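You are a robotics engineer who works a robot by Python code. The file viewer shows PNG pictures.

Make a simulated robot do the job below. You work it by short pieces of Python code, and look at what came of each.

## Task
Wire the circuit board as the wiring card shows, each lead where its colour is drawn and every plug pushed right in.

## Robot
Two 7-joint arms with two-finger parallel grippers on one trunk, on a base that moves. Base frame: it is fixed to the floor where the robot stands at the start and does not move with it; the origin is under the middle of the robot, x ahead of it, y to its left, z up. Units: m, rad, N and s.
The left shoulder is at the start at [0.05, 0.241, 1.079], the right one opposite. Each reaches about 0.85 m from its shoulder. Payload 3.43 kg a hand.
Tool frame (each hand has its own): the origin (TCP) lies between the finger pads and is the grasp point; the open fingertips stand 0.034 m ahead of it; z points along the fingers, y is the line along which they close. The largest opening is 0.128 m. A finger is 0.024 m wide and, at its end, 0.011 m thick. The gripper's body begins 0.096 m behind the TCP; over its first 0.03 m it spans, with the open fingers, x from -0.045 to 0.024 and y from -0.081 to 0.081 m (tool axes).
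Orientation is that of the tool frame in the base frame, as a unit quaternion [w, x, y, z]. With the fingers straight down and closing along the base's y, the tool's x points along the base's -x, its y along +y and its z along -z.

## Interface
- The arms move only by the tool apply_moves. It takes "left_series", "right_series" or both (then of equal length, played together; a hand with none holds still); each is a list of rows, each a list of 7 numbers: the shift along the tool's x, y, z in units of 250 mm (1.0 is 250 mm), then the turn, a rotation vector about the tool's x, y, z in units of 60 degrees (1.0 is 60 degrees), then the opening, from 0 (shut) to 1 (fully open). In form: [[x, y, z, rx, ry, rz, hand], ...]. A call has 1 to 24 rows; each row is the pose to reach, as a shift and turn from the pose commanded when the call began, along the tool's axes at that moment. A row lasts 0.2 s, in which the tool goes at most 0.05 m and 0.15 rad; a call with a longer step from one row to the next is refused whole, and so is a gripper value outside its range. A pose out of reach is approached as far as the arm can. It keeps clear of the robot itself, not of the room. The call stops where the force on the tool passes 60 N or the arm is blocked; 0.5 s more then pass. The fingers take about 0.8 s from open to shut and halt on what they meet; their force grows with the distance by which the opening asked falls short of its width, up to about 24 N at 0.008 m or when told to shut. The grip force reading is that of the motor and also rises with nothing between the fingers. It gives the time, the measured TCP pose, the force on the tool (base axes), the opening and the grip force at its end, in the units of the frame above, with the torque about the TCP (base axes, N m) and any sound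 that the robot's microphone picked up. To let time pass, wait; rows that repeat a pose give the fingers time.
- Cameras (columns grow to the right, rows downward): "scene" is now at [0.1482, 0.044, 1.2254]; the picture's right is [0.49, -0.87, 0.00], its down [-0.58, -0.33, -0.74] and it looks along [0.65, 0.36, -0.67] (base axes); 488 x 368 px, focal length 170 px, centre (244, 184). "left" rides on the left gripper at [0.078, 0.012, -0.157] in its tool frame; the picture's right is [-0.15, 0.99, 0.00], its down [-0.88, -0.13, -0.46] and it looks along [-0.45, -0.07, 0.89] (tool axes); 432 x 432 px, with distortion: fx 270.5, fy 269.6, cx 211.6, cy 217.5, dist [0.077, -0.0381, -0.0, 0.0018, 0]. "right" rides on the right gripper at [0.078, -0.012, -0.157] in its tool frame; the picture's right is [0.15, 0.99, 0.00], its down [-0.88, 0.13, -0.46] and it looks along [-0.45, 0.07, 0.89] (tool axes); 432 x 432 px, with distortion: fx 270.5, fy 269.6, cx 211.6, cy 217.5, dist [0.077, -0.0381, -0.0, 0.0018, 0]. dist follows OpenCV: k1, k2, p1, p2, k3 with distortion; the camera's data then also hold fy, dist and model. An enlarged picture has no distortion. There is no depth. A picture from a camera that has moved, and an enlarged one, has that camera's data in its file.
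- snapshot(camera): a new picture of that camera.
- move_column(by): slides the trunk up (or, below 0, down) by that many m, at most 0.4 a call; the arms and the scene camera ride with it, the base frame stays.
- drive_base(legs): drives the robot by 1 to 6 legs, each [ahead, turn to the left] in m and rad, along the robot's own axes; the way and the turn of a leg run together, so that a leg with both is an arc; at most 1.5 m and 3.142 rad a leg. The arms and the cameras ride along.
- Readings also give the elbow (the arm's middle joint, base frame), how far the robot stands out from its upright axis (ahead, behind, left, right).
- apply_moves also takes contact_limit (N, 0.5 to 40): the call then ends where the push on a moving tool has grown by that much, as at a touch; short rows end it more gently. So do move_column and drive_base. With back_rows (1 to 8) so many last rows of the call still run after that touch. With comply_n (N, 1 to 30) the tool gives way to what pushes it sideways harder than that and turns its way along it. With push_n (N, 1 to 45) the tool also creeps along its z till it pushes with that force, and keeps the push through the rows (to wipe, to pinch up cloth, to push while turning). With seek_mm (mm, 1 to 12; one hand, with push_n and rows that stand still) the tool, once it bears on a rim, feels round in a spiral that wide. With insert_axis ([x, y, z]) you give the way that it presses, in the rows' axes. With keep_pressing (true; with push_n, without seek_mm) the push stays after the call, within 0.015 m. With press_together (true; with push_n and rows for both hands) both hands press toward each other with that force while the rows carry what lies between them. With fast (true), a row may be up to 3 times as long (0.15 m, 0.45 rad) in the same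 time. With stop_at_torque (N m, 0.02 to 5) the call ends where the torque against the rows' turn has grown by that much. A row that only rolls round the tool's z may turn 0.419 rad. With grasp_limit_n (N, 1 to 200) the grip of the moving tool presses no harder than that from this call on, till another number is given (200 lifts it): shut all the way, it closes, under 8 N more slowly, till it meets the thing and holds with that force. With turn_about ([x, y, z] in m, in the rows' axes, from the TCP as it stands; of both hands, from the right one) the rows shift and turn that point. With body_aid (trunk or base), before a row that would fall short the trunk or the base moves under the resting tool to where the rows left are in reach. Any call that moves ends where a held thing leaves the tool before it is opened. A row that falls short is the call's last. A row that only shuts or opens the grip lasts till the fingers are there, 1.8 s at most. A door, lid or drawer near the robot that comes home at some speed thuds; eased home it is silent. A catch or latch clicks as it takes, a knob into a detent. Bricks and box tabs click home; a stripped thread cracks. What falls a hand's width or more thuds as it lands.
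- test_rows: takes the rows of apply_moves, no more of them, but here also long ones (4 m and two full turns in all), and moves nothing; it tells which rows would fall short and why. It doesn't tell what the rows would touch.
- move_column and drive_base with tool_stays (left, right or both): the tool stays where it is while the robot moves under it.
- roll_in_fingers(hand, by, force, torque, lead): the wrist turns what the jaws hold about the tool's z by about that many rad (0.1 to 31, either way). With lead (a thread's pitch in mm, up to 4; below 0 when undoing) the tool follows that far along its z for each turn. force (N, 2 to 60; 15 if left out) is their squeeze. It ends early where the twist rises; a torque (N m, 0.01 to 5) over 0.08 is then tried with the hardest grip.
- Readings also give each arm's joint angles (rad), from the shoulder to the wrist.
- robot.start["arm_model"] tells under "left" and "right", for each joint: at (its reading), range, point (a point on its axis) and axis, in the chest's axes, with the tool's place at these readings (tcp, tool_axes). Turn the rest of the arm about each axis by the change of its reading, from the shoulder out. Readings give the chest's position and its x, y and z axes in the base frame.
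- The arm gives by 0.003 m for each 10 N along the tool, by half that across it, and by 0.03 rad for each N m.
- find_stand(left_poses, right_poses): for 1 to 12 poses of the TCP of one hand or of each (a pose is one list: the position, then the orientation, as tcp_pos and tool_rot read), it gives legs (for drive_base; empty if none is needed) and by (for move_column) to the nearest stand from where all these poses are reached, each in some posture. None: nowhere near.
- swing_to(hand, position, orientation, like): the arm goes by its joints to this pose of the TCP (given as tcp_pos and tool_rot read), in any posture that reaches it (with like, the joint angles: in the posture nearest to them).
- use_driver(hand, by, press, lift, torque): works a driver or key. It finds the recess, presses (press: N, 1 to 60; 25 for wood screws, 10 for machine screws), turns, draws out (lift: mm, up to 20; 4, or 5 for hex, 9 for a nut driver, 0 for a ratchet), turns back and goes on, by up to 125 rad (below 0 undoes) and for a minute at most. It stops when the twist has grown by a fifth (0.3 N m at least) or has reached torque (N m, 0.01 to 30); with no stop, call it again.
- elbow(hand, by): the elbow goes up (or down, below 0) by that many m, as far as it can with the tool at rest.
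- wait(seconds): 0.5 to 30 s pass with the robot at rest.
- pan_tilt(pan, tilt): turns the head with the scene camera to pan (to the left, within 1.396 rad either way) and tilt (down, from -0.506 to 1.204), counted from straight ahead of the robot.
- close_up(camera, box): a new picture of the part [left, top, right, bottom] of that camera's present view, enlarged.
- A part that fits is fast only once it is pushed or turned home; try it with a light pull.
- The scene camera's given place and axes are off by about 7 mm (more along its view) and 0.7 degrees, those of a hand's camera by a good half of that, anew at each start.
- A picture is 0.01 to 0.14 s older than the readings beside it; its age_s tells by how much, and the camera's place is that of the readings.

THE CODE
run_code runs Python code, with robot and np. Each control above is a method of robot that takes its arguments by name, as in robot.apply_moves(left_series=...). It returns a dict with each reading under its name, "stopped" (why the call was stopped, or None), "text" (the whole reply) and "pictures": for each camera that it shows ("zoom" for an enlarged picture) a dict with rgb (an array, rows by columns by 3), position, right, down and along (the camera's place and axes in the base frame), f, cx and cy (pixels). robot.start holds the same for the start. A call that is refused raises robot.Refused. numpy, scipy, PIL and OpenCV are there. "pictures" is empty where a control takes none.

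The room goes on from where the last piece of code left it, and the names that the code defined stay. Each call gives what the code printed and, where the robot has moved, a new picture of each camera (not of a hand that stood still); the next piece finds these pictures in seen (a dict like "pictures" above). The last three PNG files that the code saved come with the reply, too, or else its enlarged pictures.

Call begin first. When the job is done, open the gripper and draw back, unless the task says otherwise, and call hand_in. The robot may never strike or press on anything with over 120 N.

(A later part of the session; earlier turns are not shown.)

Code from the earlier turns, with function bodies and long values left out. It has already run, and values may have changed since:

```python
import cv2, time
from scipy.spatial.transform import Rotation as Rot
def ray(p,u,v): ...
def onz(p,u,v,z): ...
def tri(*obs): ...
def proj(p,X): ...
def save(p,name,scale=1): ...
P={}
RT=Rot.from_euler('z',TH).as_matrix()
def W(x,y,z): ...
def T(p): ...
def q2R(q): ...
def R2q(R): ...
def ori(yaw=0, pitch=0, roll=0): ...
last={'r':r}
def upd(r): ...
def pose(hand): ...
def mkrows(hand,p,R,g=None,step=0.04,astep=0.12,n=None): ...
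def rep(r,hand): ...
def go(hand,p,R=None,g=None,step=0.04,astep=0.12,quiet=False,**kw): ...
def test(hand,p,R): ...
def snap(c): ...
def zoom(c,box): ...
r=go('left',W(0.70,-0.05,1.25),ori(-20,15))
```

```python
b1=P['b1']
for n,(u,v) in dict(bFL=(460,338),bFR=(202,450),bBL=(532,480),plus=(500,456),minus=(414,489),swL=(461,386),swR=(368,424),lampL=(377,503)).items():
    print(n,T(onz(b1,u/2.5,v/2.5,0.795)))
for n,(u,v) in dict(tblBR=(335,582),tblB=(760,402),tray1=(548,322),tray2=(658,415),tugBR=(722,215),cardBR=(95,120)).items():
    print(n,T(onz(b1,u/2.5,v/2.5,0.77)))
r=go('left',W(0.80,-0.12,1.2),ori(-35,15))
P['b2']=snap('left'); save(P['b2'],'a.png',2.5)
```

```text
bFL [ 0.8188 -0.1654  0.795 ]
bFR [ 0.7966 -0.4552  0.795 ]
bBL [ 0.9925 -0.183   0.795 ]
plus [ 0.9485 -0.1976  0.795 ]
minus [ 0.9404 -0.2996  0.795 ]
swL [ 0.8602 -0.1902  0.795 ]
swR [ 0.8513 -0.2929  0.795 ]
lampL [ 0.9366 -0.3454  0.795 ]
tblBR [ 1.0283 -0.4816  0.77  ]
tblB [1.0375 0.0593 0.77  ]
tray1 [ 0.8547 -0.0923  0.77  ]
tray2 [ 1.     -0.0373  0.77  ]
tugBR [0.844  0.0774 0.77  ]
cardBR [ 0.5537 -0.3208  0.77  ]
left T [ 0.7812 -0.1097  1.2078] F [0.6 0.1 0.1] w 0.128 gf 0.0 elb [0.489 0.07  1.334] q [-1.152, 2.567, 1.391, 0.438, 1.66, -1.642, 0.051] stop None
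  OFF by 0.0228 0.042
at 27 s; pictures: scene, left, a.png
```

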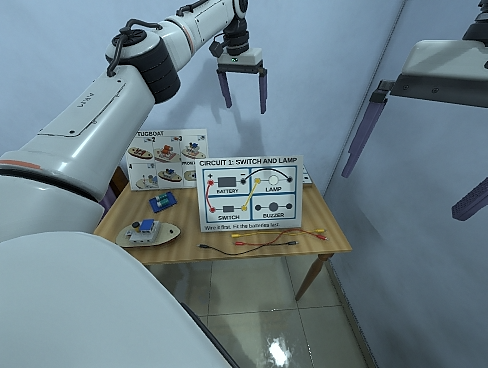

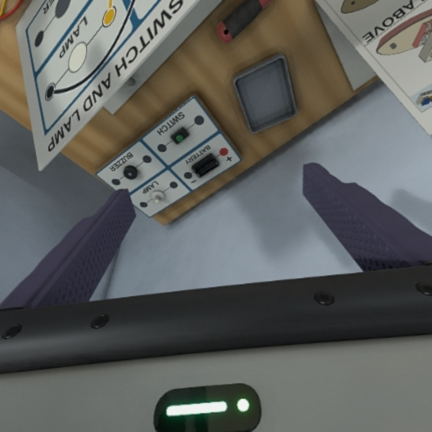

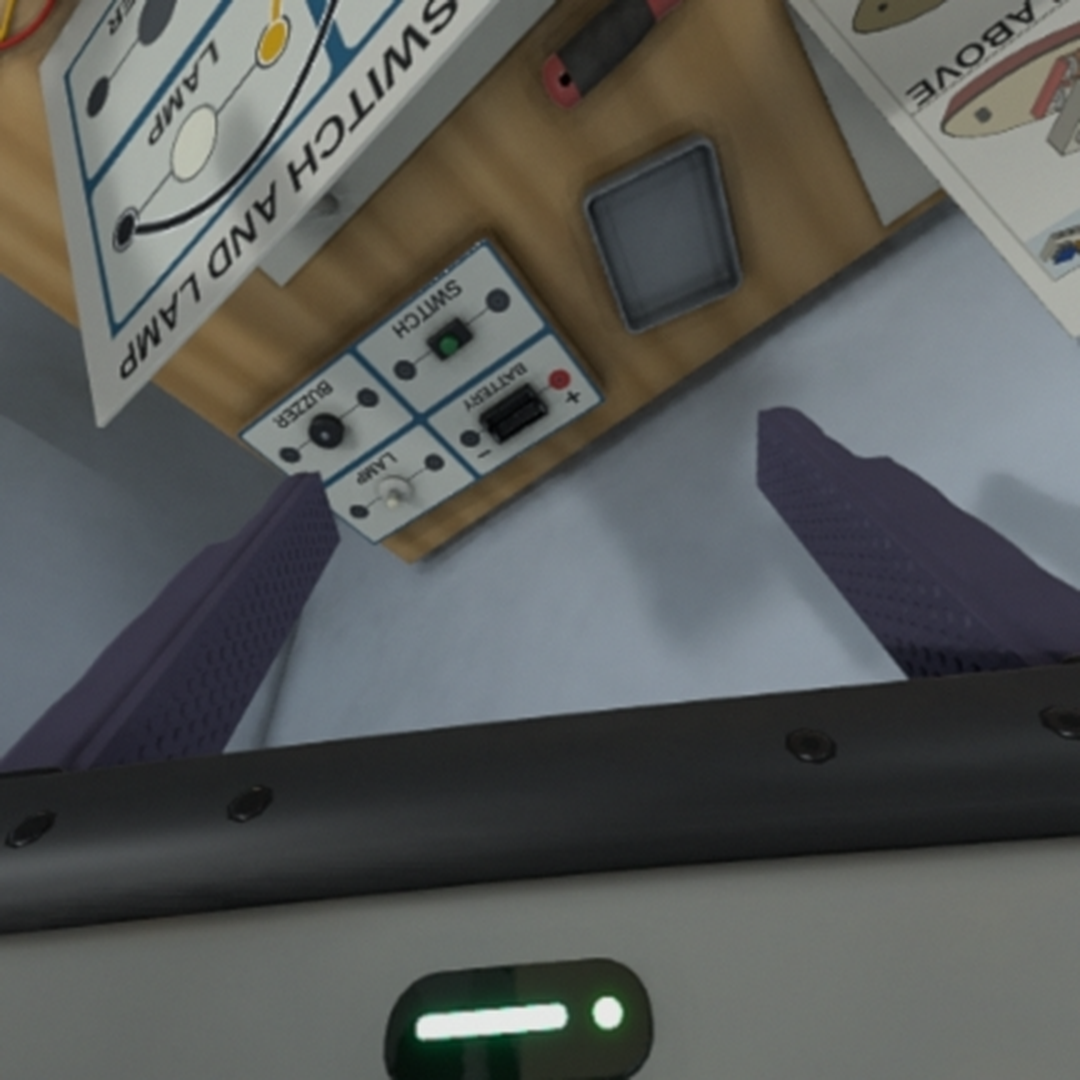

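```python
z=zoom('left',[90,85,250,245]);save(z,'a.png',2)
z2=zoom('left',[60,0,260,200]);save(z2,'b.png',2)
z3=zoom('scene',[195,205,335,265]);save(z3,'c.png',2.5)
b2=P['b2']
for n,a,b in [('bFL',(460,338),(484,240)),('bFR',(202,450),(239,436)),('bBL',(532,480),(604,399)),('plus',(500,456),(560,379)),('minus',(414,489),(471,438)),('swL',(461,386),(498,300)),('swR',(368,424),(405,370)),('lampL',(377,503),(435,462)),('tbl',(335,582),(412,564))]:
    X,e=tri((b1,a[0]/2.5,a[1]/2.5),(b2,b[0]/2.5,b[1]/2.5));print(n,T(X),e)
print('lampR',T(onz(b2,359/2.5,511/2.5,0.795)),'foot',T(onz(b2,283/2.5,286/2.5,0.775)),T(onz(b2,550/2.5,0,0.775)))
print(T([0.4373,0.5449,1.0472]),T([0.7329,0.2554,1.0341]))
```

```text
bFL [ 0.8179 -0.1651  0.7972] [0.0003, 0.0003]
bFR [ 0.7947 -0.4504  0.8006] [0.0003, 0.0003]
bBL [ 0.9766 -0.1738  0.8196] [0.0016, 0.0016]
plus [ 0.9447 -0.1946  0.8018] [0.0007, 0.0007]
minus [ 0.9359 -0.2946  0.8029] [0.0009, 0.0009]
swL [ 0.8567 -0.1872  0.8029] [0.0004, 0.0004]
swR [ 0.8499 -0.2904  0.7984] [0.0007, 0.0007]
lampL [ 0.9338 -0.3412  0.7999] [0.0012, 0.0012]
tbl [ 1.0399 -0.494   0.7533] [0.0006, 0.0006]
lampR [ 0.9267 -0.4442  0.795 ] foot [ 0.7415 -0.3185  0.775 ] [ 0.7458 -0.0397  0.775 ]
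[0.6935 0.0846 1.0472] [ 0.7029 -0.3291  1.0341]
at 27 s; pictures: a.png, b.png, c.png
```

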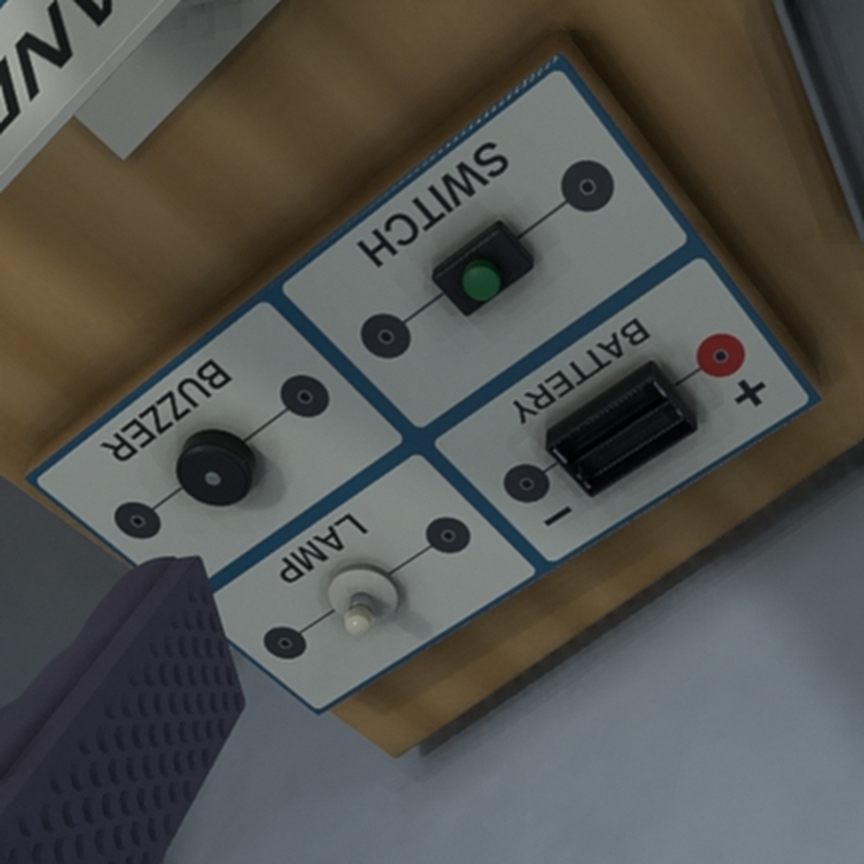

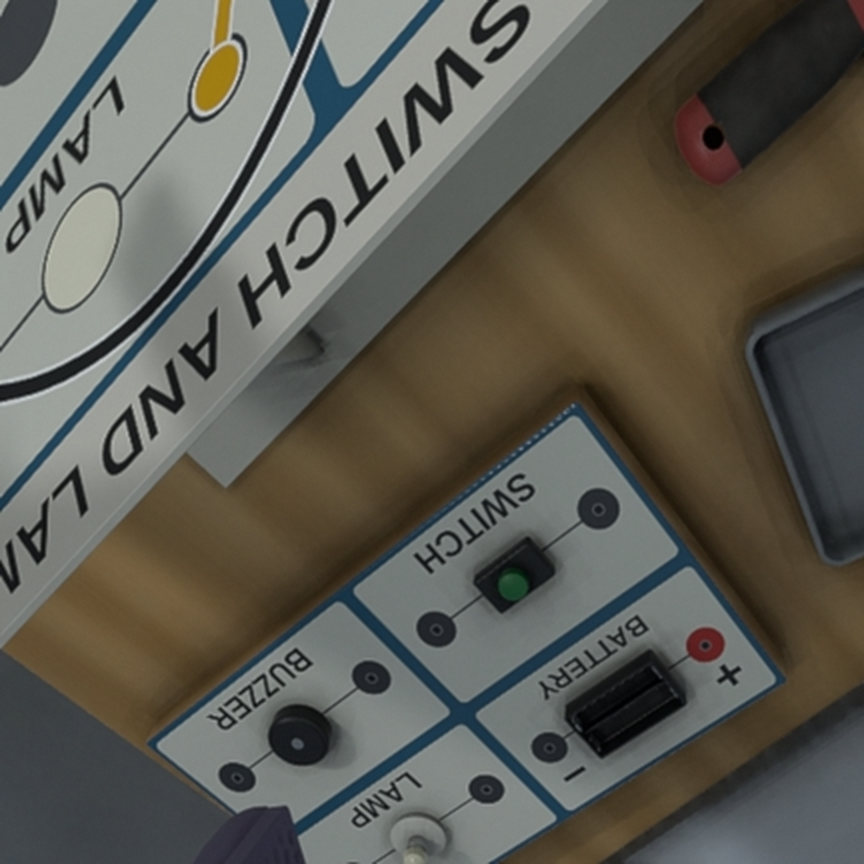

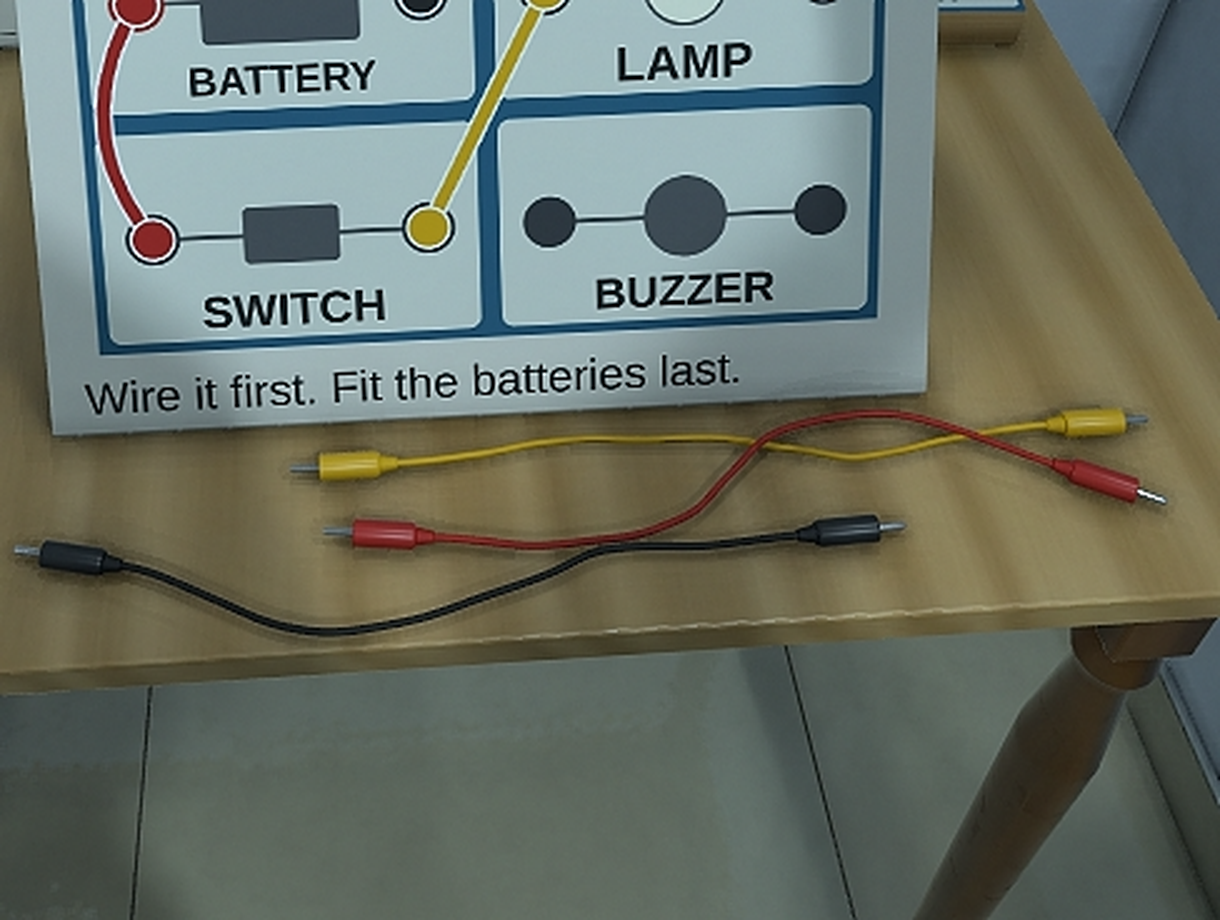

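```python
AM=robot.start['arm_model']
def fk(hand,q):
    m=AM[hand];R=np.eye(3);t=np.zeros(3);pts=[];axs=[]
    for i in range(7):
        p=np.array(m['point'][i]);a=np.array(m['axis'][i]);a=a/np.linalg.norm(a)
        pts.append(R@p+t);axs.append(R@a)
        Ri=Rot.from_rotvec(a*(q[i]-m['at'][i])).as_matrix()
        t=R@(p-Ri@p)+t;R=R@Ri
    return R@np.array(m['tcp'])+t,R@np.array(m['tool_axes']).T,np.array(pts),np.array(axs)
r=last['r']
p_,R_,pts,axs=fk('left',r['left_joint angles']);print(p_+r['chest position'],r['left_tcp_pos'],np.abs(R_-pose('left')[1]).max(),pts[3]+r['chest position'],r['left_elbow'])
r=go('left',W(0.6,0.0,1.24),ori(-20,0))
test('left',np.array([0.30,0.25,1.15]),RT.T@ori(20,-40))
test('right',np.array([0.30,-0.05,1.15]),RT.T@ori(0,-40))
test('right',np.array([0.28,-0.05,1.15]),RT.T@ori(0,-25))
print(last['r']['stands out'])
```

```text
[0.637  0.4662 1.2078] [0.6357, 0.4671, 1.2078] 0.0024251779906051536 [0.2997 0.3918 1.3339] [0.3007, 0.3915, 1.3345]
left T [0.6023 0.0011 1.2395] F [-0.1 -0.1  0.1] w 0.128 gf 0.0 elb [0.458 0.245 1.376] q [-0.546, 2.145, 0.899, 1.422, 2.03, -1.88, 0.74] stop None
every row is in reach
every row is in reach
every row is in reach
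[0.486, 0.28, 0.561, 0.319]
at 29 s; pictures: scene, left
```

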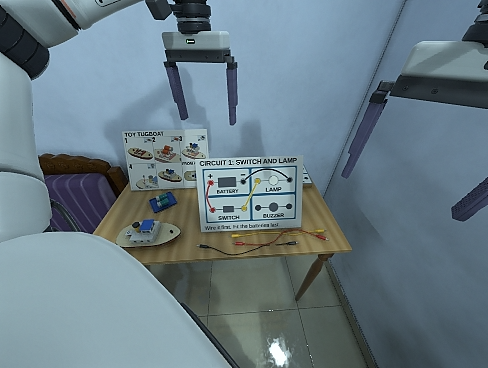

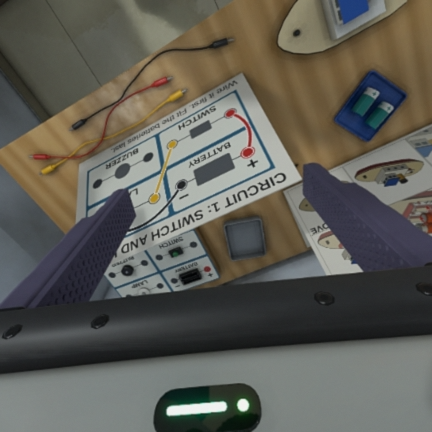

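```python
P['ov']=seen['left']
r=go('right',np.array([0.30,-0.05,1.15]),RT.T@ori(0,-40))
P['bodyR']=snap('right');save(P['bodyR'],'a.png',2.5)
r=go('left',np.array([0.28,0.30,1.17]),RT.T@ori(40,-40))
P['bodyL']=snap('left');save(P['bodyL'],'b.png',2.5)
print(last['r']['stands out'])
```

```text
right T [ 0.1808 -0.246   1.1504] F [1.1 0.9 0.8] w 0.1279 gf 0.0 elb [ 0.015 -0.47   1.304] q [1.82, 0.346, -1.569, 1.585, -0.653, 1.838, -1.768] stop None
left T [0.4104 0.0199 1.1712] F [ 0.4 -0.4  0.4] w 0.128 gf 0.0 elb [0.451 0.285 1.339] q [-0.457, 1.972, 0.613, 1.85, 2.611, -1.826, 1.276] stop None
[0.504, 0.28, 0.592, 0.383]
at 32 s; pictures: scene, right, left, a.png, b.png
```

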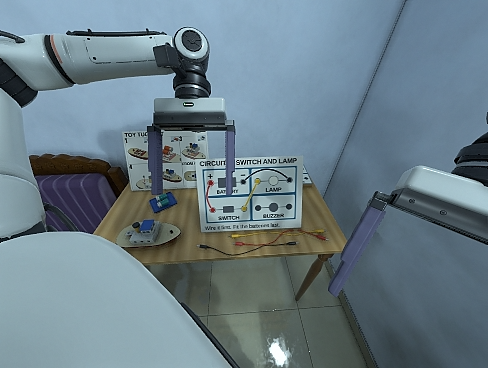

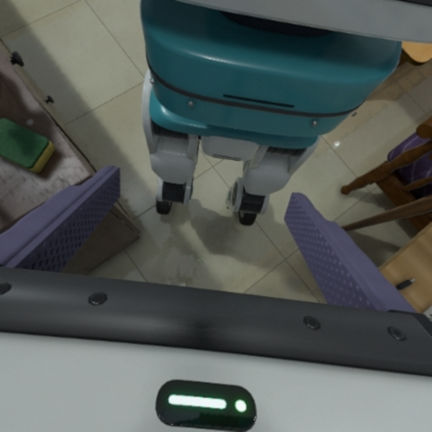

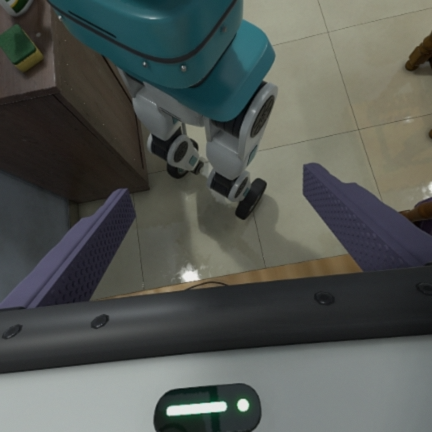

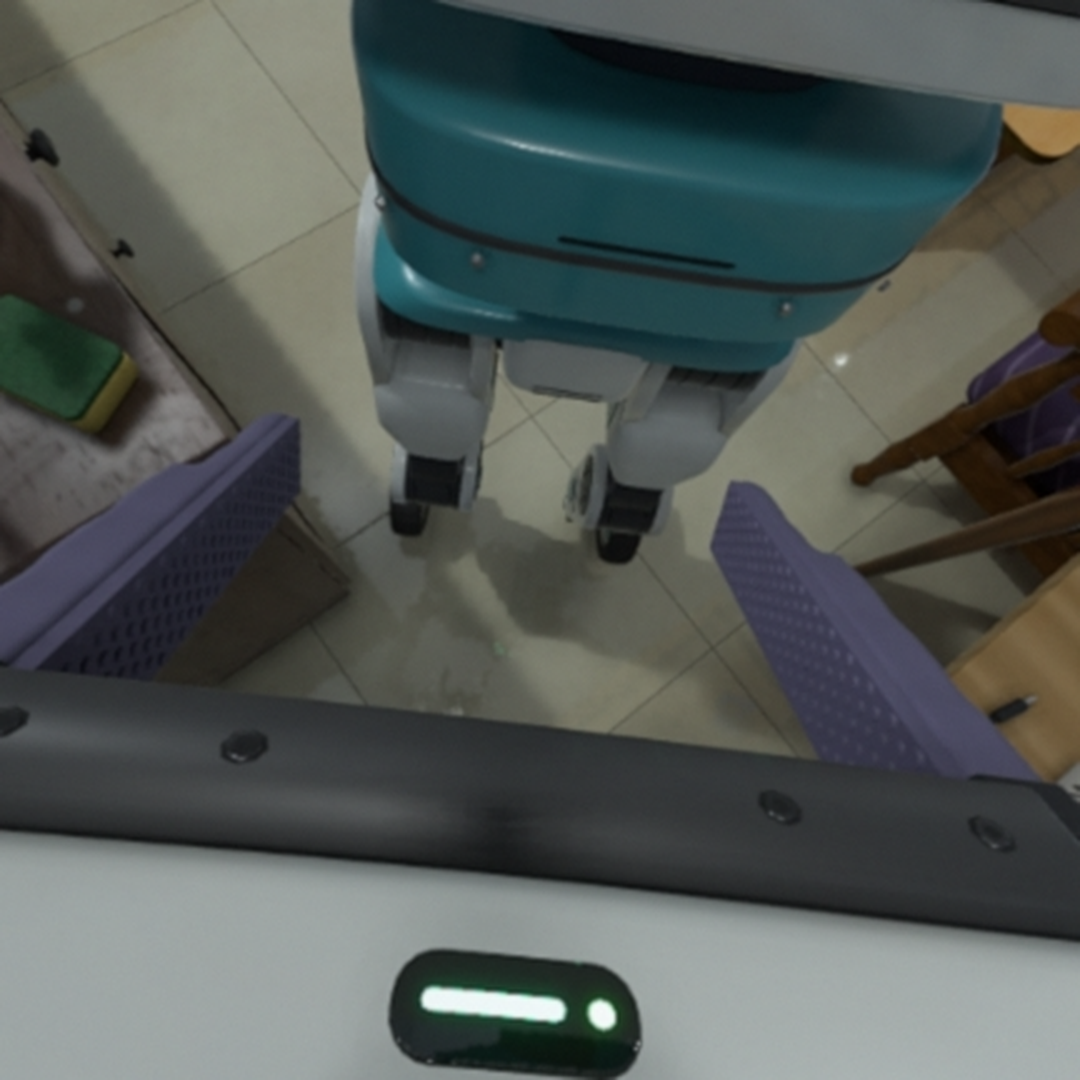

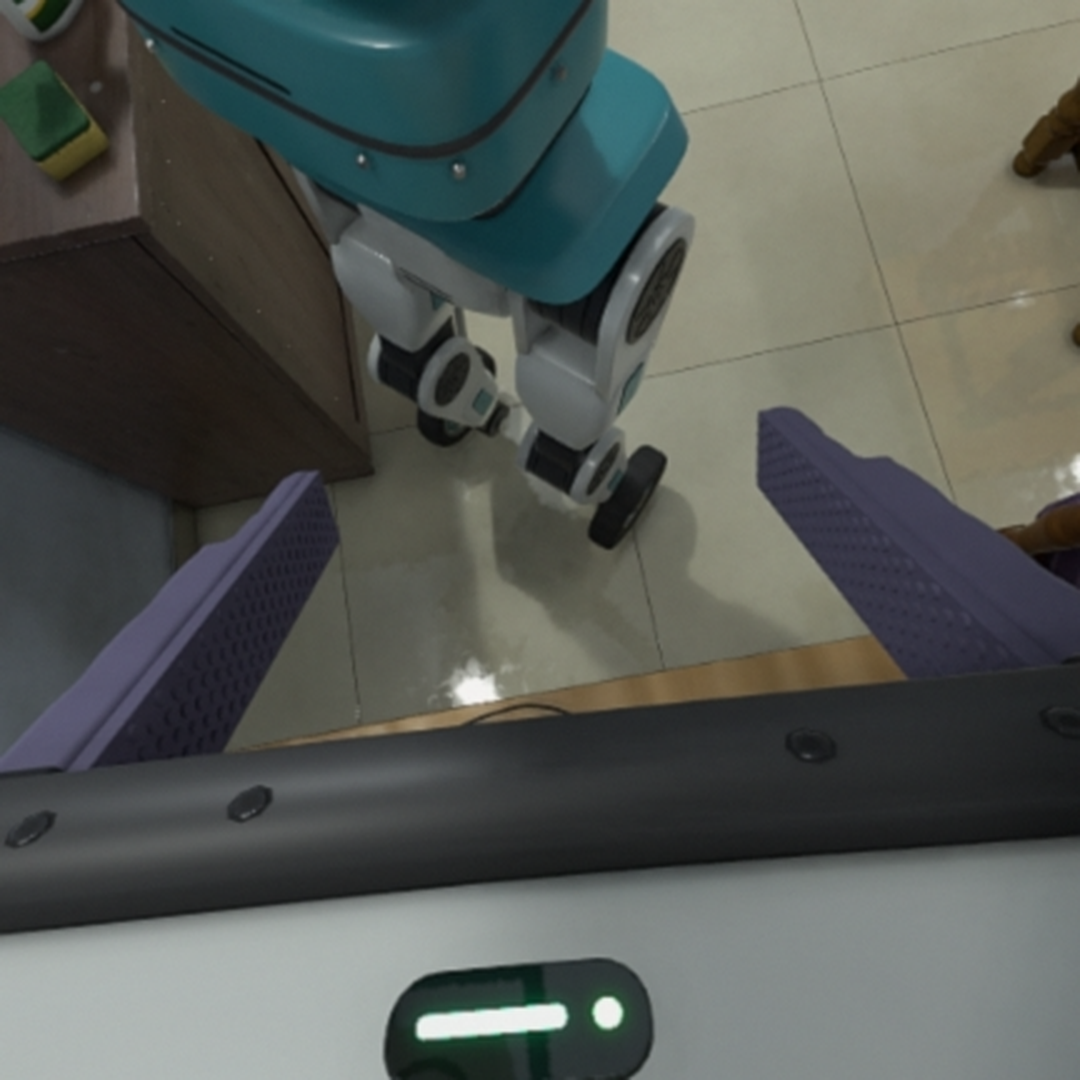

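```python
bR,bL=P['bodyR'],P['bodyL']
for n,a,b in [('bolt front L',(786,308),(363,160)),('bolt front R',(478,260),(151,44)),('slot L',(734,266),(290,92)),('slot R',(560,239),(174,29)),('sideb',(228,440),(137,218)),('hipslot',(603,400),(420,285)),('kneeL',(632,510),(552,462)),('kneeR',(435,482),(402,370))]:
    X,e=tri((bR,a[0]/2.5,a[1]/2.5),(bL,b[0]/2.5,b[1]/2.5));print(n,X,T(X),e)
for z in (0.6,0.65,0.7,0.75):
    print(z,[onz(bL,u/2.5,v/2.5,z)[:2].round(3) for u,v in [(560,303),(687,140),(610,50),(690,220),(470,255)]],[onz(bR,u/2.5,v/2.5,z)[:2].round(3) for u,v in [(760,372),(385,305),(570,340)]])
for z in (0.8,0.85,0.9):
    print(z,[onz(bL,u/2.5,v/2.5,z)[:2].round(3) for u,v in [(450,220),(540,160),(605,55)]])
```

```text
bolt front L [0.1304 0.0737 1.023 ] [ 0.1448 -0.0383  1.023 ] [0.0045, 0.0045]
bolt front R [ 0.1307 -0.0828  1.0248] [ 0.0357 -0.1505  1.0248] [0.0047, 0.0047]
slot L [0.1305 0.0366 1.0485] [ 0.1189 -0.065   1.0485] [0.0043, 0.0043]
slot R [ 0.13   -0.0455  1.0486] [ 0.0613 -0.1234  1.0486] [0.0047, 0.0047]
sideb [ 0.1662 -0.2688  0.799 ] [-0.0688 -0.3085  0.799 ] [0.0042, 0.0042]
hipslot [0.0924 0.0194 0.8149] [ 0.0797 -0.0507  0.8149] [0.0053, 0.0053]
kneeL [0.0806 0.1252 0.4814] [0.1451 0.0333 0.4814] [0.0051, 0.0051]
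kneeR [ 0.0747 -0.1344  0.4712] [-0.0404 -0.1483  0.4712] [0.0058, 0.0058]
0.6 [array([-0.068,  0.052]), array([-0.33 ,  0.068]), array([-0.399, -0.087]), array([-0.237,  0.129]), array([-0.067, -0.081])] [array([-0.068,  0.237]), array([-0.082, -0.208]), array([-0.074,  0.008])]
0.65 [array([-0.043,  0.071]), array([-0.288,  0.086]), array([-0.351, -0.058]), array([-0.201,  0.142]), array([-0.042, -0.053])] [array([-0.04 ,  0.216]), array([-0.053, -0.198]), array([-0.045,  0.004])]
0.7 [array([-0.018,  0.09 ]), array([-0.245,  0.104]), array([-0.304, -0.03 ]), array([-0.165,  0.156]), array([-0.017, -0.025])] [array([-0.011,  0.196]), array([-0.023, -0.188]), array([-0.017, -0.001])]
0.75 [array([0.007, 0.109]), array([-0.202,  0.122]), array([-0.257, -0.001]), array([-0.128,  0.17 ]), array([0.008, 0.003])] [array([0.017, 0.175]), array([ 0.006, -0.178]), array([ 0.012, -0.006])]
0.8 [array([ 0.012, -0.005]), array([-0.08 ,  0.034]), array([-0.203,  0.026])]
0.85 [array([0.039, 0.027]), array([-0.045,  0.062]), array([-0.156,  0.055])]
0.9 [array([0.066, 0.058]), array([-0.009,  0.09 ]), array([-0.109,  0.083])]
at 32 s; pictures: none, as the robot has not moved
```

```python
from scipy.optimize import least_squares
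SOCK=dict(plus=(0.945,-0.195),minus=(0.936,-0.295),swL=(0.857,-0.187),swR=(0.850,-0.290),lampL=(0.934,-0.341),lampR=(0.925,-0.442))
ZB=0.797
def fkfast(hand,q):
    m=FM[hand];R=np.eye(3);t=np.zeros(3);pts=np.zeros((7,3));axs=np.zeros((7,3))
    for i in range(7):
        p=m['p'][i];pts[i]=R@p+t;axs[i]=R@m['a'][i]
        th=q[i]-m['at'][i];Ri=np.eye(3)+np.sin(th)*m['K'][i]+(1-np.cos(th))*m['K2'][i]
        t=R@(p-Ri@p)+t;R=R@Ri
    return R@m['tcp']+t,R@m['Rt'],pts,axs
FM={}
for hnd in('left','right'):
    m=AM[hnd];a=np.array(m['axis']);a/=np.linalg.norm(a,axis=1)[:,None]
    K=[np.array([[0,-v[2],v[1]],[v[2],0,-v[0]],[-v[1],v[0],0]]) for v in a]
    FM[hnd]=dict(p=np.array(m['point']),a=a,at=np.array(m['at']),K=K,K2=[k@k for k in K],tcp=np.array(m['tcp']),Rt=Rot.from_matrix(np.array(m['tool_axes']).T).as_matrix(),lo=np.array(m['range'])[:,0],hi=np.array(m['range'])[:,1])
def ik(hand,p,R,q0,it=60,up=0.0):
    m=FM[hand];q=np.array(q0,float)
    for k in range(it):
        p1,R1,pts,axs=fkfast(hand,q)
        e=np.r_[p-p1,0.3*cv2.Rodrigues(R@R1.T)[0].ravel()]
        J=np.vstack([np.cross(axs,p1-pts).T,0.3*axs.T])
        Ji=J.T@np.linalg.inv(J@J.T+1e-4*np.eye(6))
        dq=Ji@e
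        if up and k<it-8:
            g=np.zeros(7);g[:3]=np.cross(axs[:3],pts[3]-pts[:3])[:,2]
            g=up*g+0.5*(np.maximum(0,m['lo']+0.15-q)-np.maximum(0,q-m['hi']+0.15))
            dq+=(np.eye(7)-Ji@J)@g
        n=np.abs(dq).max()
        if n>0.3:dq*=0.3/n
        q=np.clip(q+dq,m['lo'],m['hi'])
        if not up and np.linalg.norm(e)<1e-4:break
    p1,R1,pts,axs=fkfast(hand,q)
    return q,np.linalg.norm(np.r_[p-p1,0.3*cv2.Rodrigues(R@R1.T)[0].ravel()]),pts
def cardd(X):
    X=np.atleast_2d(X);o=np.array([0.555,0,0.77]);d=np.array([0.145,0,0.272]);L=np.linalg.norm(d);d=d/L
    s_=np.clip((X-o)@d,0,L);C=o+s_[:,None]*d;C[:,1]=np.clip(X[:,1],-0.33,0.09)
    return np.linalg.norm(X-C,axis=1)
def oriT(az,tilt): # fingers lean toward azimuth az (table frame), camera beneath
    return RT.T@ori(az,tilt)
def armclear(pts,p,R):
    el,wr=pts[3],pts[5];t=np.linspace(0,1,15)[:,None]
    d1=cardd(el+(wr-el)*t).min()-0.05
    d0=cardd(pts[1]+(el-pts[1])*t).min()-0.055
    box=np.array([[x,y,z] for x in(-0.045,0.03) for y in(-0.1,0,0.1) for z in(-0.096,-0.16)]+[[0.1,y,-0.165] for y in(-0.03,0.03)])
    d2=cardd(p+box@R.T).min()
    return min(d0,d1),d2
Q0={'left':[-0.54,2.39,0.58,1.16,2.12,-1.49,0.52],'right':[1.906,0.093,-1.262,1.26,-1.333,1.984,-1.871]}
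def study(hand,sock,stand,az,tilt,dz=0.0,up=1.0,q0=None):
    X,Y,hd,zc=stand;Rc=Rot.from_euler('z',hd,degrees=True).as_matrix();c=np.array([X,Y,zc])
    R=oriT(az,tilt);p=np.array([*sock,ZB+0.02+dz])-0.024*R[:,2]
    q,e,pts=ik(hand,Rc.T@(p-c),Rc.T@R,Q0[hand] if q0 is None else q0,up=up)
    pts=pts@Rc.T+c
    return q,e,armclear(pts,p,R),pts
for stand in[(0.29,-0.2,0,1.228),(0.29,-0.3,0,1.228),(0.29,-0.3,0,1.15)]:
    print(stand)
    for hand,sg,ss in(('left',-1,['plus','swL','swR','minus']),('right',1,['swL','plus','lampL','lampR'])):
        for sn in ss:
            out=[]
            for az in(20,40,60,80,100):
                q,e,cl,pts=study(hand,SOCK[sn],stand,sg*az,28)
                out.append('%d:%s'%(az,'%.3f/%.2f(e%.2f)'%(cl[0],cl[1],q[3]) if e<0.001 else '--%.3f'%e))
            print('  ',hand,sn,' '.join(out))
```

```text
(0.29, -0.2, 0, 1.228)
   left plus 20:--0.349 40:--0.333 60:--0.337 80:--0.362 100:--0.399
   left swL 20:--0.284 40:--0.258 60:--0.251 80:--0.266 100:--0.299
   left swR 20:--0.394 40:--0.362 60:--0.347 80:--0.351 100:--0.373
   left minus 20:--0.442 40:--0.418 60:--0.413 80:--0.426 100:--0.455
   right swL 20:--0.002 40:--0.001 60:--0.056 80:--0.254 100:--0.421
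   right plus 20:0.045/0.11(e0.95) 40:--0.018 60:--0.213 80:--0.424 100:--0.547
   right lampL 20:0.072/0.11(e1.26) 40:--0.056 60:--0.255 80:--0.436 100:--0.581
   right lampR 20:--0.002 40:--0.135 60:--0.318 80:--0.492 100:--0.622
(0.29, -0.3, 0, 1.228)
   left plus 20:--0.261 40:--0.254 60:--0.271 80:--0.308 100:--0.354
   left swL 20:--0.182 40:--0.163 60:--0.168 80:--0.197 100:--0.239
   left swR 20:--0.284 40:--0.257 60:--0.248 80:--0.262 100:--0.294
   left minus 20:--0.342 40:--0.325 60:--0.328 80:--0.352 100:--0.389
   right swL 20:-0.011/0.03(e1.10) 40:--0.001 60:--0.042 80:--0.243 100:--0.448
   right plus 20:0.017/0.11(e0.42) 40:--0.043 60:--0.245 80:--0.345 100:--0.456
   right lampL 20:0.074/0.11(e1.13) 40:--0.012 60:--0.202 80:--0.400 100:--0.528
   right lampR 20:0.139/0.12(e1.31) 40:--0.044 60:--0.243 80:--0.418 100:--0.591
(0.29, -0.3, 0, 1.15)
   left plus 20:--0.184 40:--0.174 60:--0.194 80:--0.239 100:--0.284
   left swL 20:--0.092 40:--0.067 60:--0.076 80:--0.108 100:--0.162
   left swR 20:--0.212 40:--0.181 60:--0.172 80:--0.190 100:--0.228
   left minus 20:--0.278 40:--0.258 60:--0.263 80:--0.291 100:--0.335
   right swL 20:-0.012/0.03(e1.24) 40:--0.001 60:--0.030 80:--0.205 100:--0.380
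   right plus 20:0.021/0.11(e0.71) 40:--0.014 60:--0.184 80:--0.373 100:--0.485
   right lampL 20:--0.003 40:--0.009 60:--0.168 80:--0.342 100:--0.525
   right lampR 20:--0.003 40:--0.035 60:--0.210 80:--0.371 100:--0.551
at 32 s; pictures: none, as the robot has not moved
```

```python
rng=np.random.default_rng(0)
def ik2(hand,p,R,q0,it=80,up=0.0,marg=0.03):
    m=FM[hand];lo=m['lo']+marg;hi=m['hi']-marg;q=np.clip(np.array(q0,float),lo,hi)
    for k in range(it):
        p1,R1,pts,axs=fkfast(hand,q)
        e=np.r_[p-p1,0.3*cv2.Rodrigues(R@R1.T)[0].ravel()]
        if (not up or k>it-10) and np.linalg.norm(e)<1e-4:break
        J0=np.vstack([np.cross(axs,p1-pts).T,0.3*axs.T]);act=np.ones(7,bool)
        g=np.zeros(7)
        if up and k<it-12: g[:3]=up*np.cross(axs[:3],pts[3]-pts[:3])[:,2]
        for _ in range(3):
            J=J0*act;Ji=J.T@np.linalg.inv(J@J.T+1e-4*np.eye(6))
            dq=Ji@e+(np.eye(7)-Ji@J)@(g*act)
            bad=((q<=lo+1e-9)&(dq<0))|((q>=hi-1e-9)&(dq>0))
            if not bad.any():break
            act&=~bad
        n=np.abs(dq).max()
        if n>0.4:dq*=0.4/n
        q=np.clip(q+dq,lo,hi)
    p1,R1,pts,axs=fkfast(hand,q)
    return q,np.linalg.norm(np.r_[p-p1,0.3*cv2.Rodrigues(R@R1.T)[0].ravel()]),pts
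def sols(hand,p,R,stand,N=8,up=1.0):
    X,Y,hd,zc=stand;Rc=Rot.from_euler('z',hd,degrees=True).as_matrix();c=np.array([X,Y,zc]);out=[]
    m=FM[hand]
    for i in range(N):
        q0=rng.uniform(m['lo'],m['hi']);q0[0]=rng.uniform(0.3,2.3);q0[1]=rng.uniform(0,1);q0[3]=1.2
        q,e,pts=ik2(hand,Rc.T@(p-c),Rc.T@R,q0,it=50,up=up)
        if e<0.001:
            pts=pts@Rc.T+c;cl=armclear(pts,p,R)
            if not any(np.abs(q-o[1]).max()<0.3 for o in out): out.append((cl,q,pts[3]))
    return sorted(out,key=lambda o:-o[0][0])
t0=time.time()
stand=(0.29,-0.27,0,1.228)
for hand,sg,ss in(('left',-1,['plus','swR','minus']),('right',1,['swL','lampL','lampR'])):
    for sn in ss:
        for az in(30,60,90):
            R=oriT(sg*az,28);p=np.array([*SOCK[sn],ZB+0.02])-0.024*R[:,2]
            o=sols(hand,p,R,stand)
            print(hand,sn,az,'; '.join('%.3f/%.2f %s'%(*a[0],a[1].round(1)) for a in o[:2]))
print(time.time()-t0)
```

```text
left plus 30 0.053/0.12 [ 1.7  0.1 -2.5  1.1  2.  -0.3  0.3]; 0.053/0.12 [ 1.7  0.1 -2.5  1.1 -1.1  0.3 -2.8]
left plus 60 0.060/0.13 [ 1.6  0.1 -2.5  0.8 -0.3  0.6  2.1]; 0.059/0.13 [ 1.6  0.1 -2.5  0.8  2.8 -0.6 -1. ]
left plus 90 
left swR 30 -0.007/0.03 [ 1.8 -0.1 -2.5  1.4  1.3 -0.4  1.3]; -0.007/0.03 [ 1.8 -0.1 -2.5  1.4 -1.9  0.4 -1.8]
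left swR 60 0.027/0.04 [ 1.7  0.1 -2.5  1.3  2.3 -0.3 -0.3]; -0.041/0.04 [ 0.9  0.3 -1.2  1.3 -2.1  1.1  3. ]
left swR 90 0.041/0.06 [ 1.5  0.2 -2.1  1.   2.4 -0.8 -1.1]
left minus 30 0.045/0.11 [ 1.6 -0.1 -2.5  0.9  2.  -0.4  0.5]; 0.031/0.11 [ 1.4  0.  -2.1  0.9  1.5 -0.7  0.6]
left minus 60 0.052/0.12 [ 1.5 -0.1 -2.5  0.7  2.8 -0.6 -0.8]; 0.046/0.12 [ 1.5 -0.  -2.3  0.7  2.5 -0.6 -0.7]
left minus 90 
right swL 30 -0.002/0.04 [ 1.7 -0.2 -2.5  1.2  1.6 -0.4  1.1]; -0.003/0.04 [ 1.7 -0.2 -2.5  1.2 -1.6  0.4 -2. ]
right swL 60 0.030/0.05 [ 1.7 -0.1 -2.5  1.1  2.5 -0.3 -0.3]; 0.029/0.05 [ 1.7 -0.1 -2.5  1.1 -0.7  0.3  2.8]
right swL 90 0.055/0.07 [ 1.5 -0.1 -2.4  0.7  2.8 -0.8 -1.3]; 0.040/0.07 [ 1.2  0.  -1.5  0.7 -1.5  1.   2.2]
right lampL 30 0.091/0.11 [ 1.7  0.1 -2.5  1.2  1.9 -0.3  0.4]; 0.091/0.11 [ 1.7  0.1 -2.5  1.2 -1.2  0.3 -2.7]
right lampL 60 0.139/0.13 [ 1.6  0.1 -2.5  0.9  2.8 -0.5 -1. ]
right lampL 90 
right lampR 30 0.160/0.13 [ 1.7  0.4 -2.5  1.3  1.9 -0.3  0.2]; 0.160/0.13 [ 1.6  0.5 -2.2  1.3  1.6 -0.5  0.3]
right lampR 60 0.212/0.16 [ 1.6  0.4 -2.5  1.  -0.3  0.6  2. ]; 0.187/0.16 [ 0.8  0.3 -0.4  1.  -2.3  1.4  2.2]
right lampR 90 
4.429157972335815
at 32 s; pictures: none, as the robot has not moved
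```

```python
Rv=RT.T@ori(110,-35)
test('left',np.array([0.02,0.48,1.12]),Rv)
test('left',np.array([0.05,0.50,1.10]),RT.T@ori(90,-30))
test('left',np.array([0.1,0.48,1.10]),RT.T@ori(70,-35))
```

```text
left hand would fall short: row 7, 8 (row 7: joint 2, 6 at its end (1 is at the shoulder); short by 0.014 m and 0.052 rad; another posture of the arm reaches the last pose; with body_aid the robot looks for a place from which the rows are in reach)
every row is in reach
every row is in reach
at 32 s; pictures: scene
```

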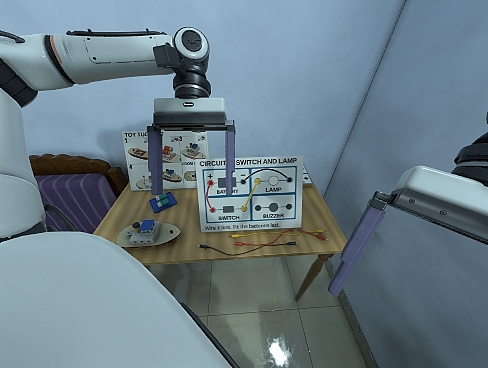

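```python
r=go('left',np.array([0.25,0.48,1.15]),RT.T@ori(60,-35))
r=go('left',np.array([0.05,0.50,1.12]),RT.T@ori(90,-35))
P['bodyS']=snap('left');save(P['bodyS'],'a.png',2.5);print(last['r']['stands out'])
```

```text
left T [0.5125 0.17   1.149 ] F [-0.3 -0.7 -0.4] w 0.128 gf 0.0 elb [0.384 0.367 1.336] q [0.422, 1.972, -0.461, 1.58, 2.436, -1.925, 0.977] stop None
left T [0.386  0.3219 1.1211] F [ 0.1 -0.1 -0.5] w 0.128 gf 0.1 elb [0.182 0.42  1.36 ] q [1.052, 2.562, -1.335, 1.838, 2.435, -1.798, 0.88] stop None
[0.505, 0.28, 0.693, 0.383]
at 36 s; pictures: scene, left, a.png
```

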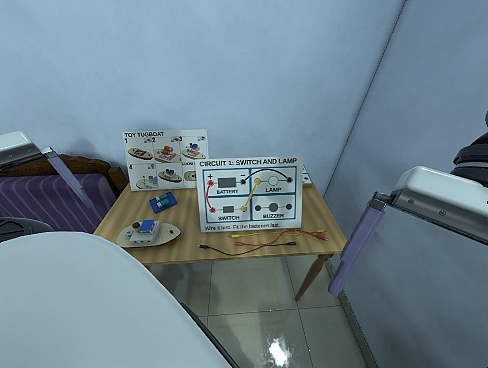

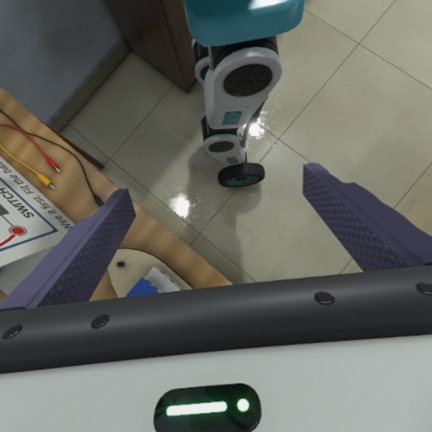

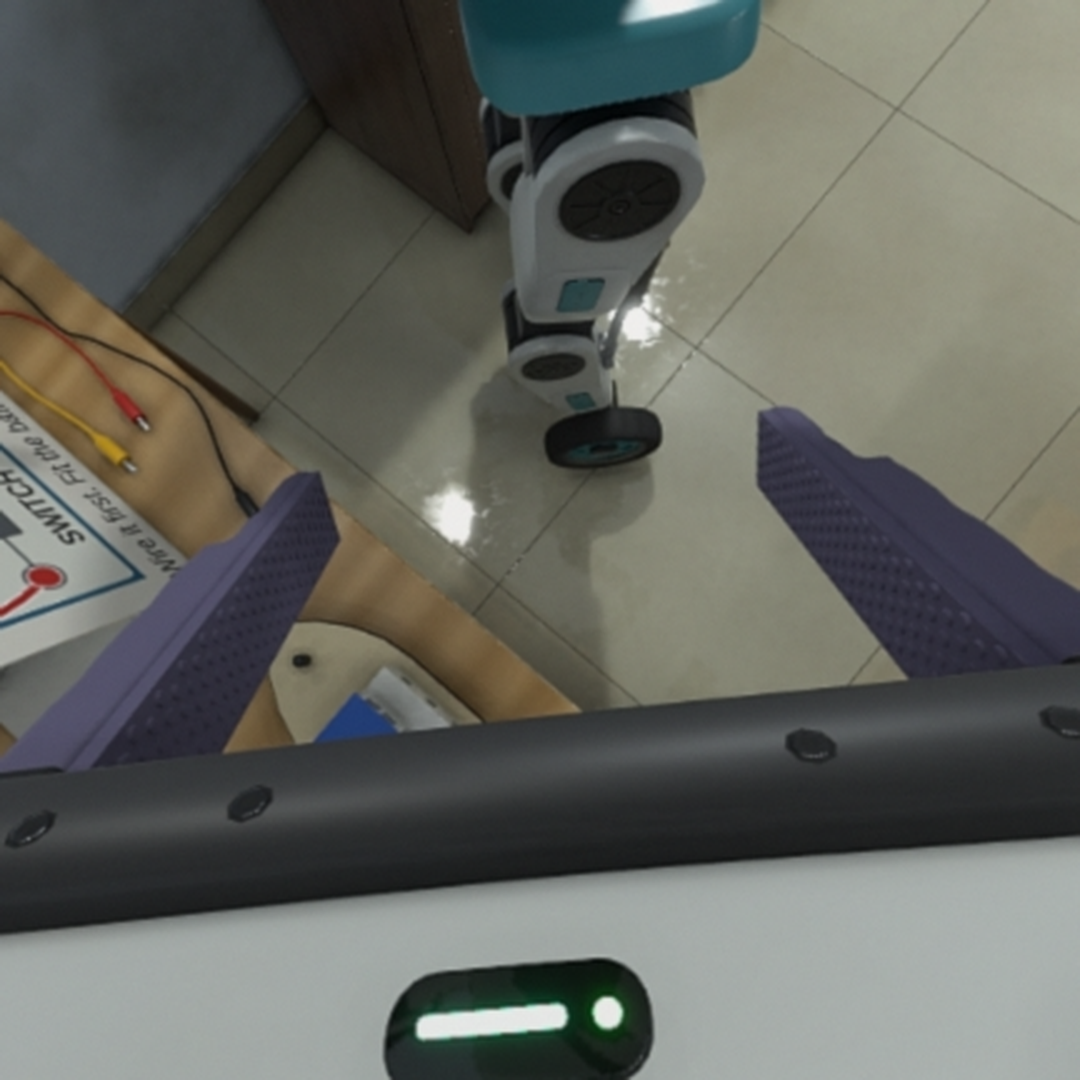

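```python
bS=P['bodyS']
for n,a,b in [('hip hub',(618,206),(661,292)),('knee hub',(552,367),(604,468)),('hip rear corner',(750,50),(688,150)),('hip front corner',(505,110),(555,303)),('wheel',(603,448),(640,503))]:
    X,e=tri((bS,a[0]/2.5,a[1]/2.5),(bL,b[0]/2.5,b[1]/2.5));print(n,X,e)
print(onz(bS,545/2.5,445/2.5,0.1),onz(bS,662/2.5,432/2.5,0.1),T(onz(bS,470/2.5,232/2.5,0)),T(onz(bS,258/2.5,418/2.5,0)))
print('edge',T(onz(bS,580/2.5,712/2.5,0.77)),T(onz(bS,3/2.5,220/2.5,0.77)))
test('left',np.array([0.05,0.42,1.15]),RT.T@ori(90,-65))
test('left',np.array([0.08,0.40,1.08]),RT.T@ori(85,-70))
```

```text
hip hub [-0.0257  0.197   0.7891] [0.0009, 0.0009]
knee hub [0.0418 0.1856 0.4634] [0.0009, 0.0009]
hip rear corner [-0.1084  0.1619  0.8622] [0.0085, 0.0085]
hip front corner [0.0519 0.1386 0.8344] [0.0008, 0.0008]
wheel [-0.0243  0.2222  0.1702] [0.0011, 0.0011]
[0.0736 0.1819 0.1   ] [-0.136   0.1881  0.1   ] [-0.0916 -0.3463  0.    ] [ 0.4765 -0.4411  0.    ]
edge [0.4457 0.3805 0.77  ] [ 0.4345 -0.2675  0.77  ]
every row is in reach
every row is in reach
at 36 s; pictures: scene
```

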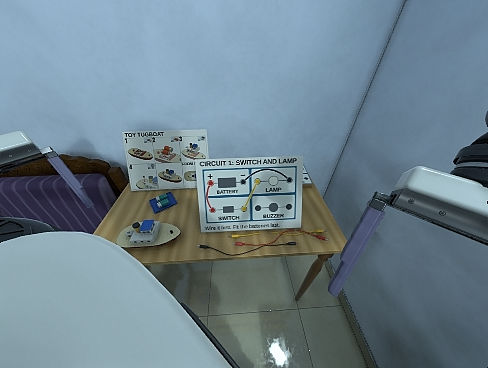

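```python
r=go('left',np.array([0.05,0.40,1.09]),RT.T@ori(90,-70))
P['bodyS2']=snap('left');save(P['bodyS2'],'a.png',2.5);print(last['r']['stands out'])
```

```text
left T [0.3144 0.2515 1.0897] F [0.3 0.6 0.9] w 0.128 gf 0.0 elb [0.211 0.435 1.315] q [1.154, 2.436, -1.744, 1.915, 2.688, -1.866, 0.85] stop None
[0.504, 0.28, 0.669, 0.383]
at 38 s; pictures: scene, left, a.png
```

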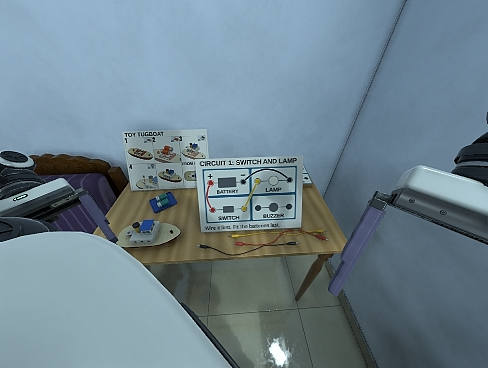

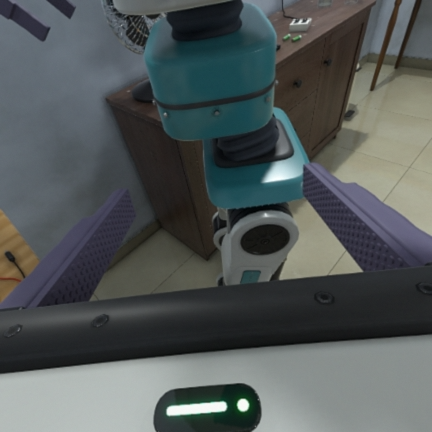

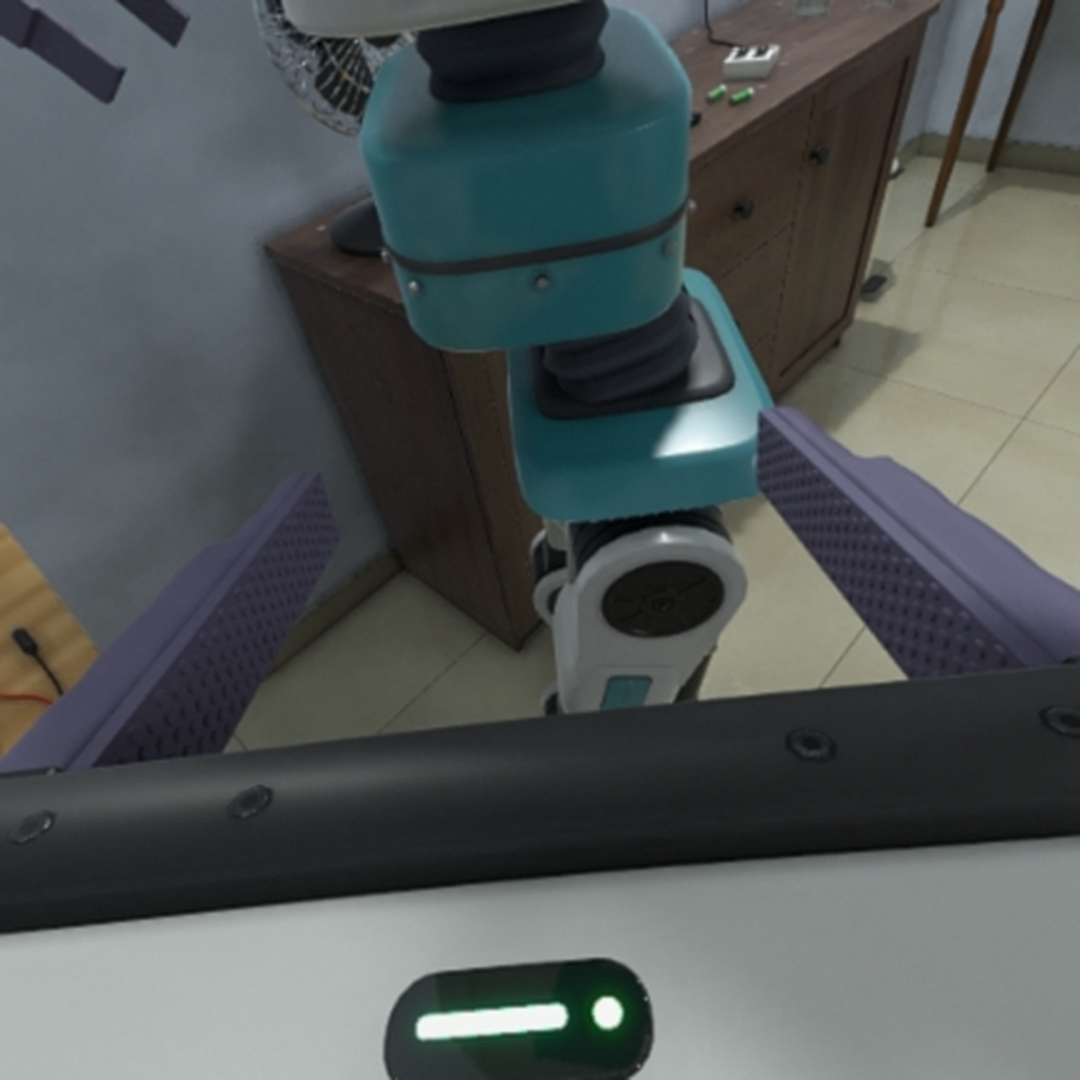

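```python
r=go('left',np.array([0.25,0.45,1.2]),RT.T@ori(45,-20))
r=go('left',np.array([0.40,0.25,1.28]),RT.T@ori(-20,25))
r=go('right',np.array([0.42,-0.12,1.22]),RT.T@ori(10,20))
st0=(0,0,0,1.228)
for o in sols('left',np.array([0.42,0.18,1.26]),RT.T@ori(-20,30),st0,N=20,up=0): print(o[1].round(2),o[2].round(2))
```

```text
left T [0.491  0.1481 1.2011] F [ 0.5  0.2 -0.2] w 0.128 gf 0.1 elb [0.377 0.365 1.35 ] q [0.435, 1.995, -0.155, 1.775, 2.318, -1.986, 1.005] stop None
left T [ 0.461  -0.1012  1.2804] F [ 0.5 -0.2 -0.7] w 0.128 gf 0.0 elb [0.379 0.283 1.442] q [-0.04, 2.279, 0.634, 1.97, 2.286, -1.292, 0.375] stop None
right T [ 0.2166 -0.3792  1.2207] F [-0.4 -0.1  0.5] w 0.1279 gf 0.1 elb [-0.099 -0.487  1.359] q [2.105, 0.66, -1.457, 1.941, -1.323, 1.669, -1.997] stop None
[ 2.91  0.79 -2.3   2.05 -0.99  1.14 -2.51] [0.12 0.45 1.45]
[ 2.33  0.94 -1.6   2.05 -1.27  1.51 -2.33] [0.19 0.48 1.36]
[ 1.97  0.9  -1.16  2.05  1.74 -1.74  0.87] [0.24 0.47 1.32]
[ 2.91  0.78 -2.31  2.05  2.16 -1.13  0.63] [0.12 0.45 1.45]
[ 1.72  0.79 -0.85  2.05  1.63 -1.93  0.89] [0.27 0.45 1.28]
at 45 s; pictures: scene, right, left
```

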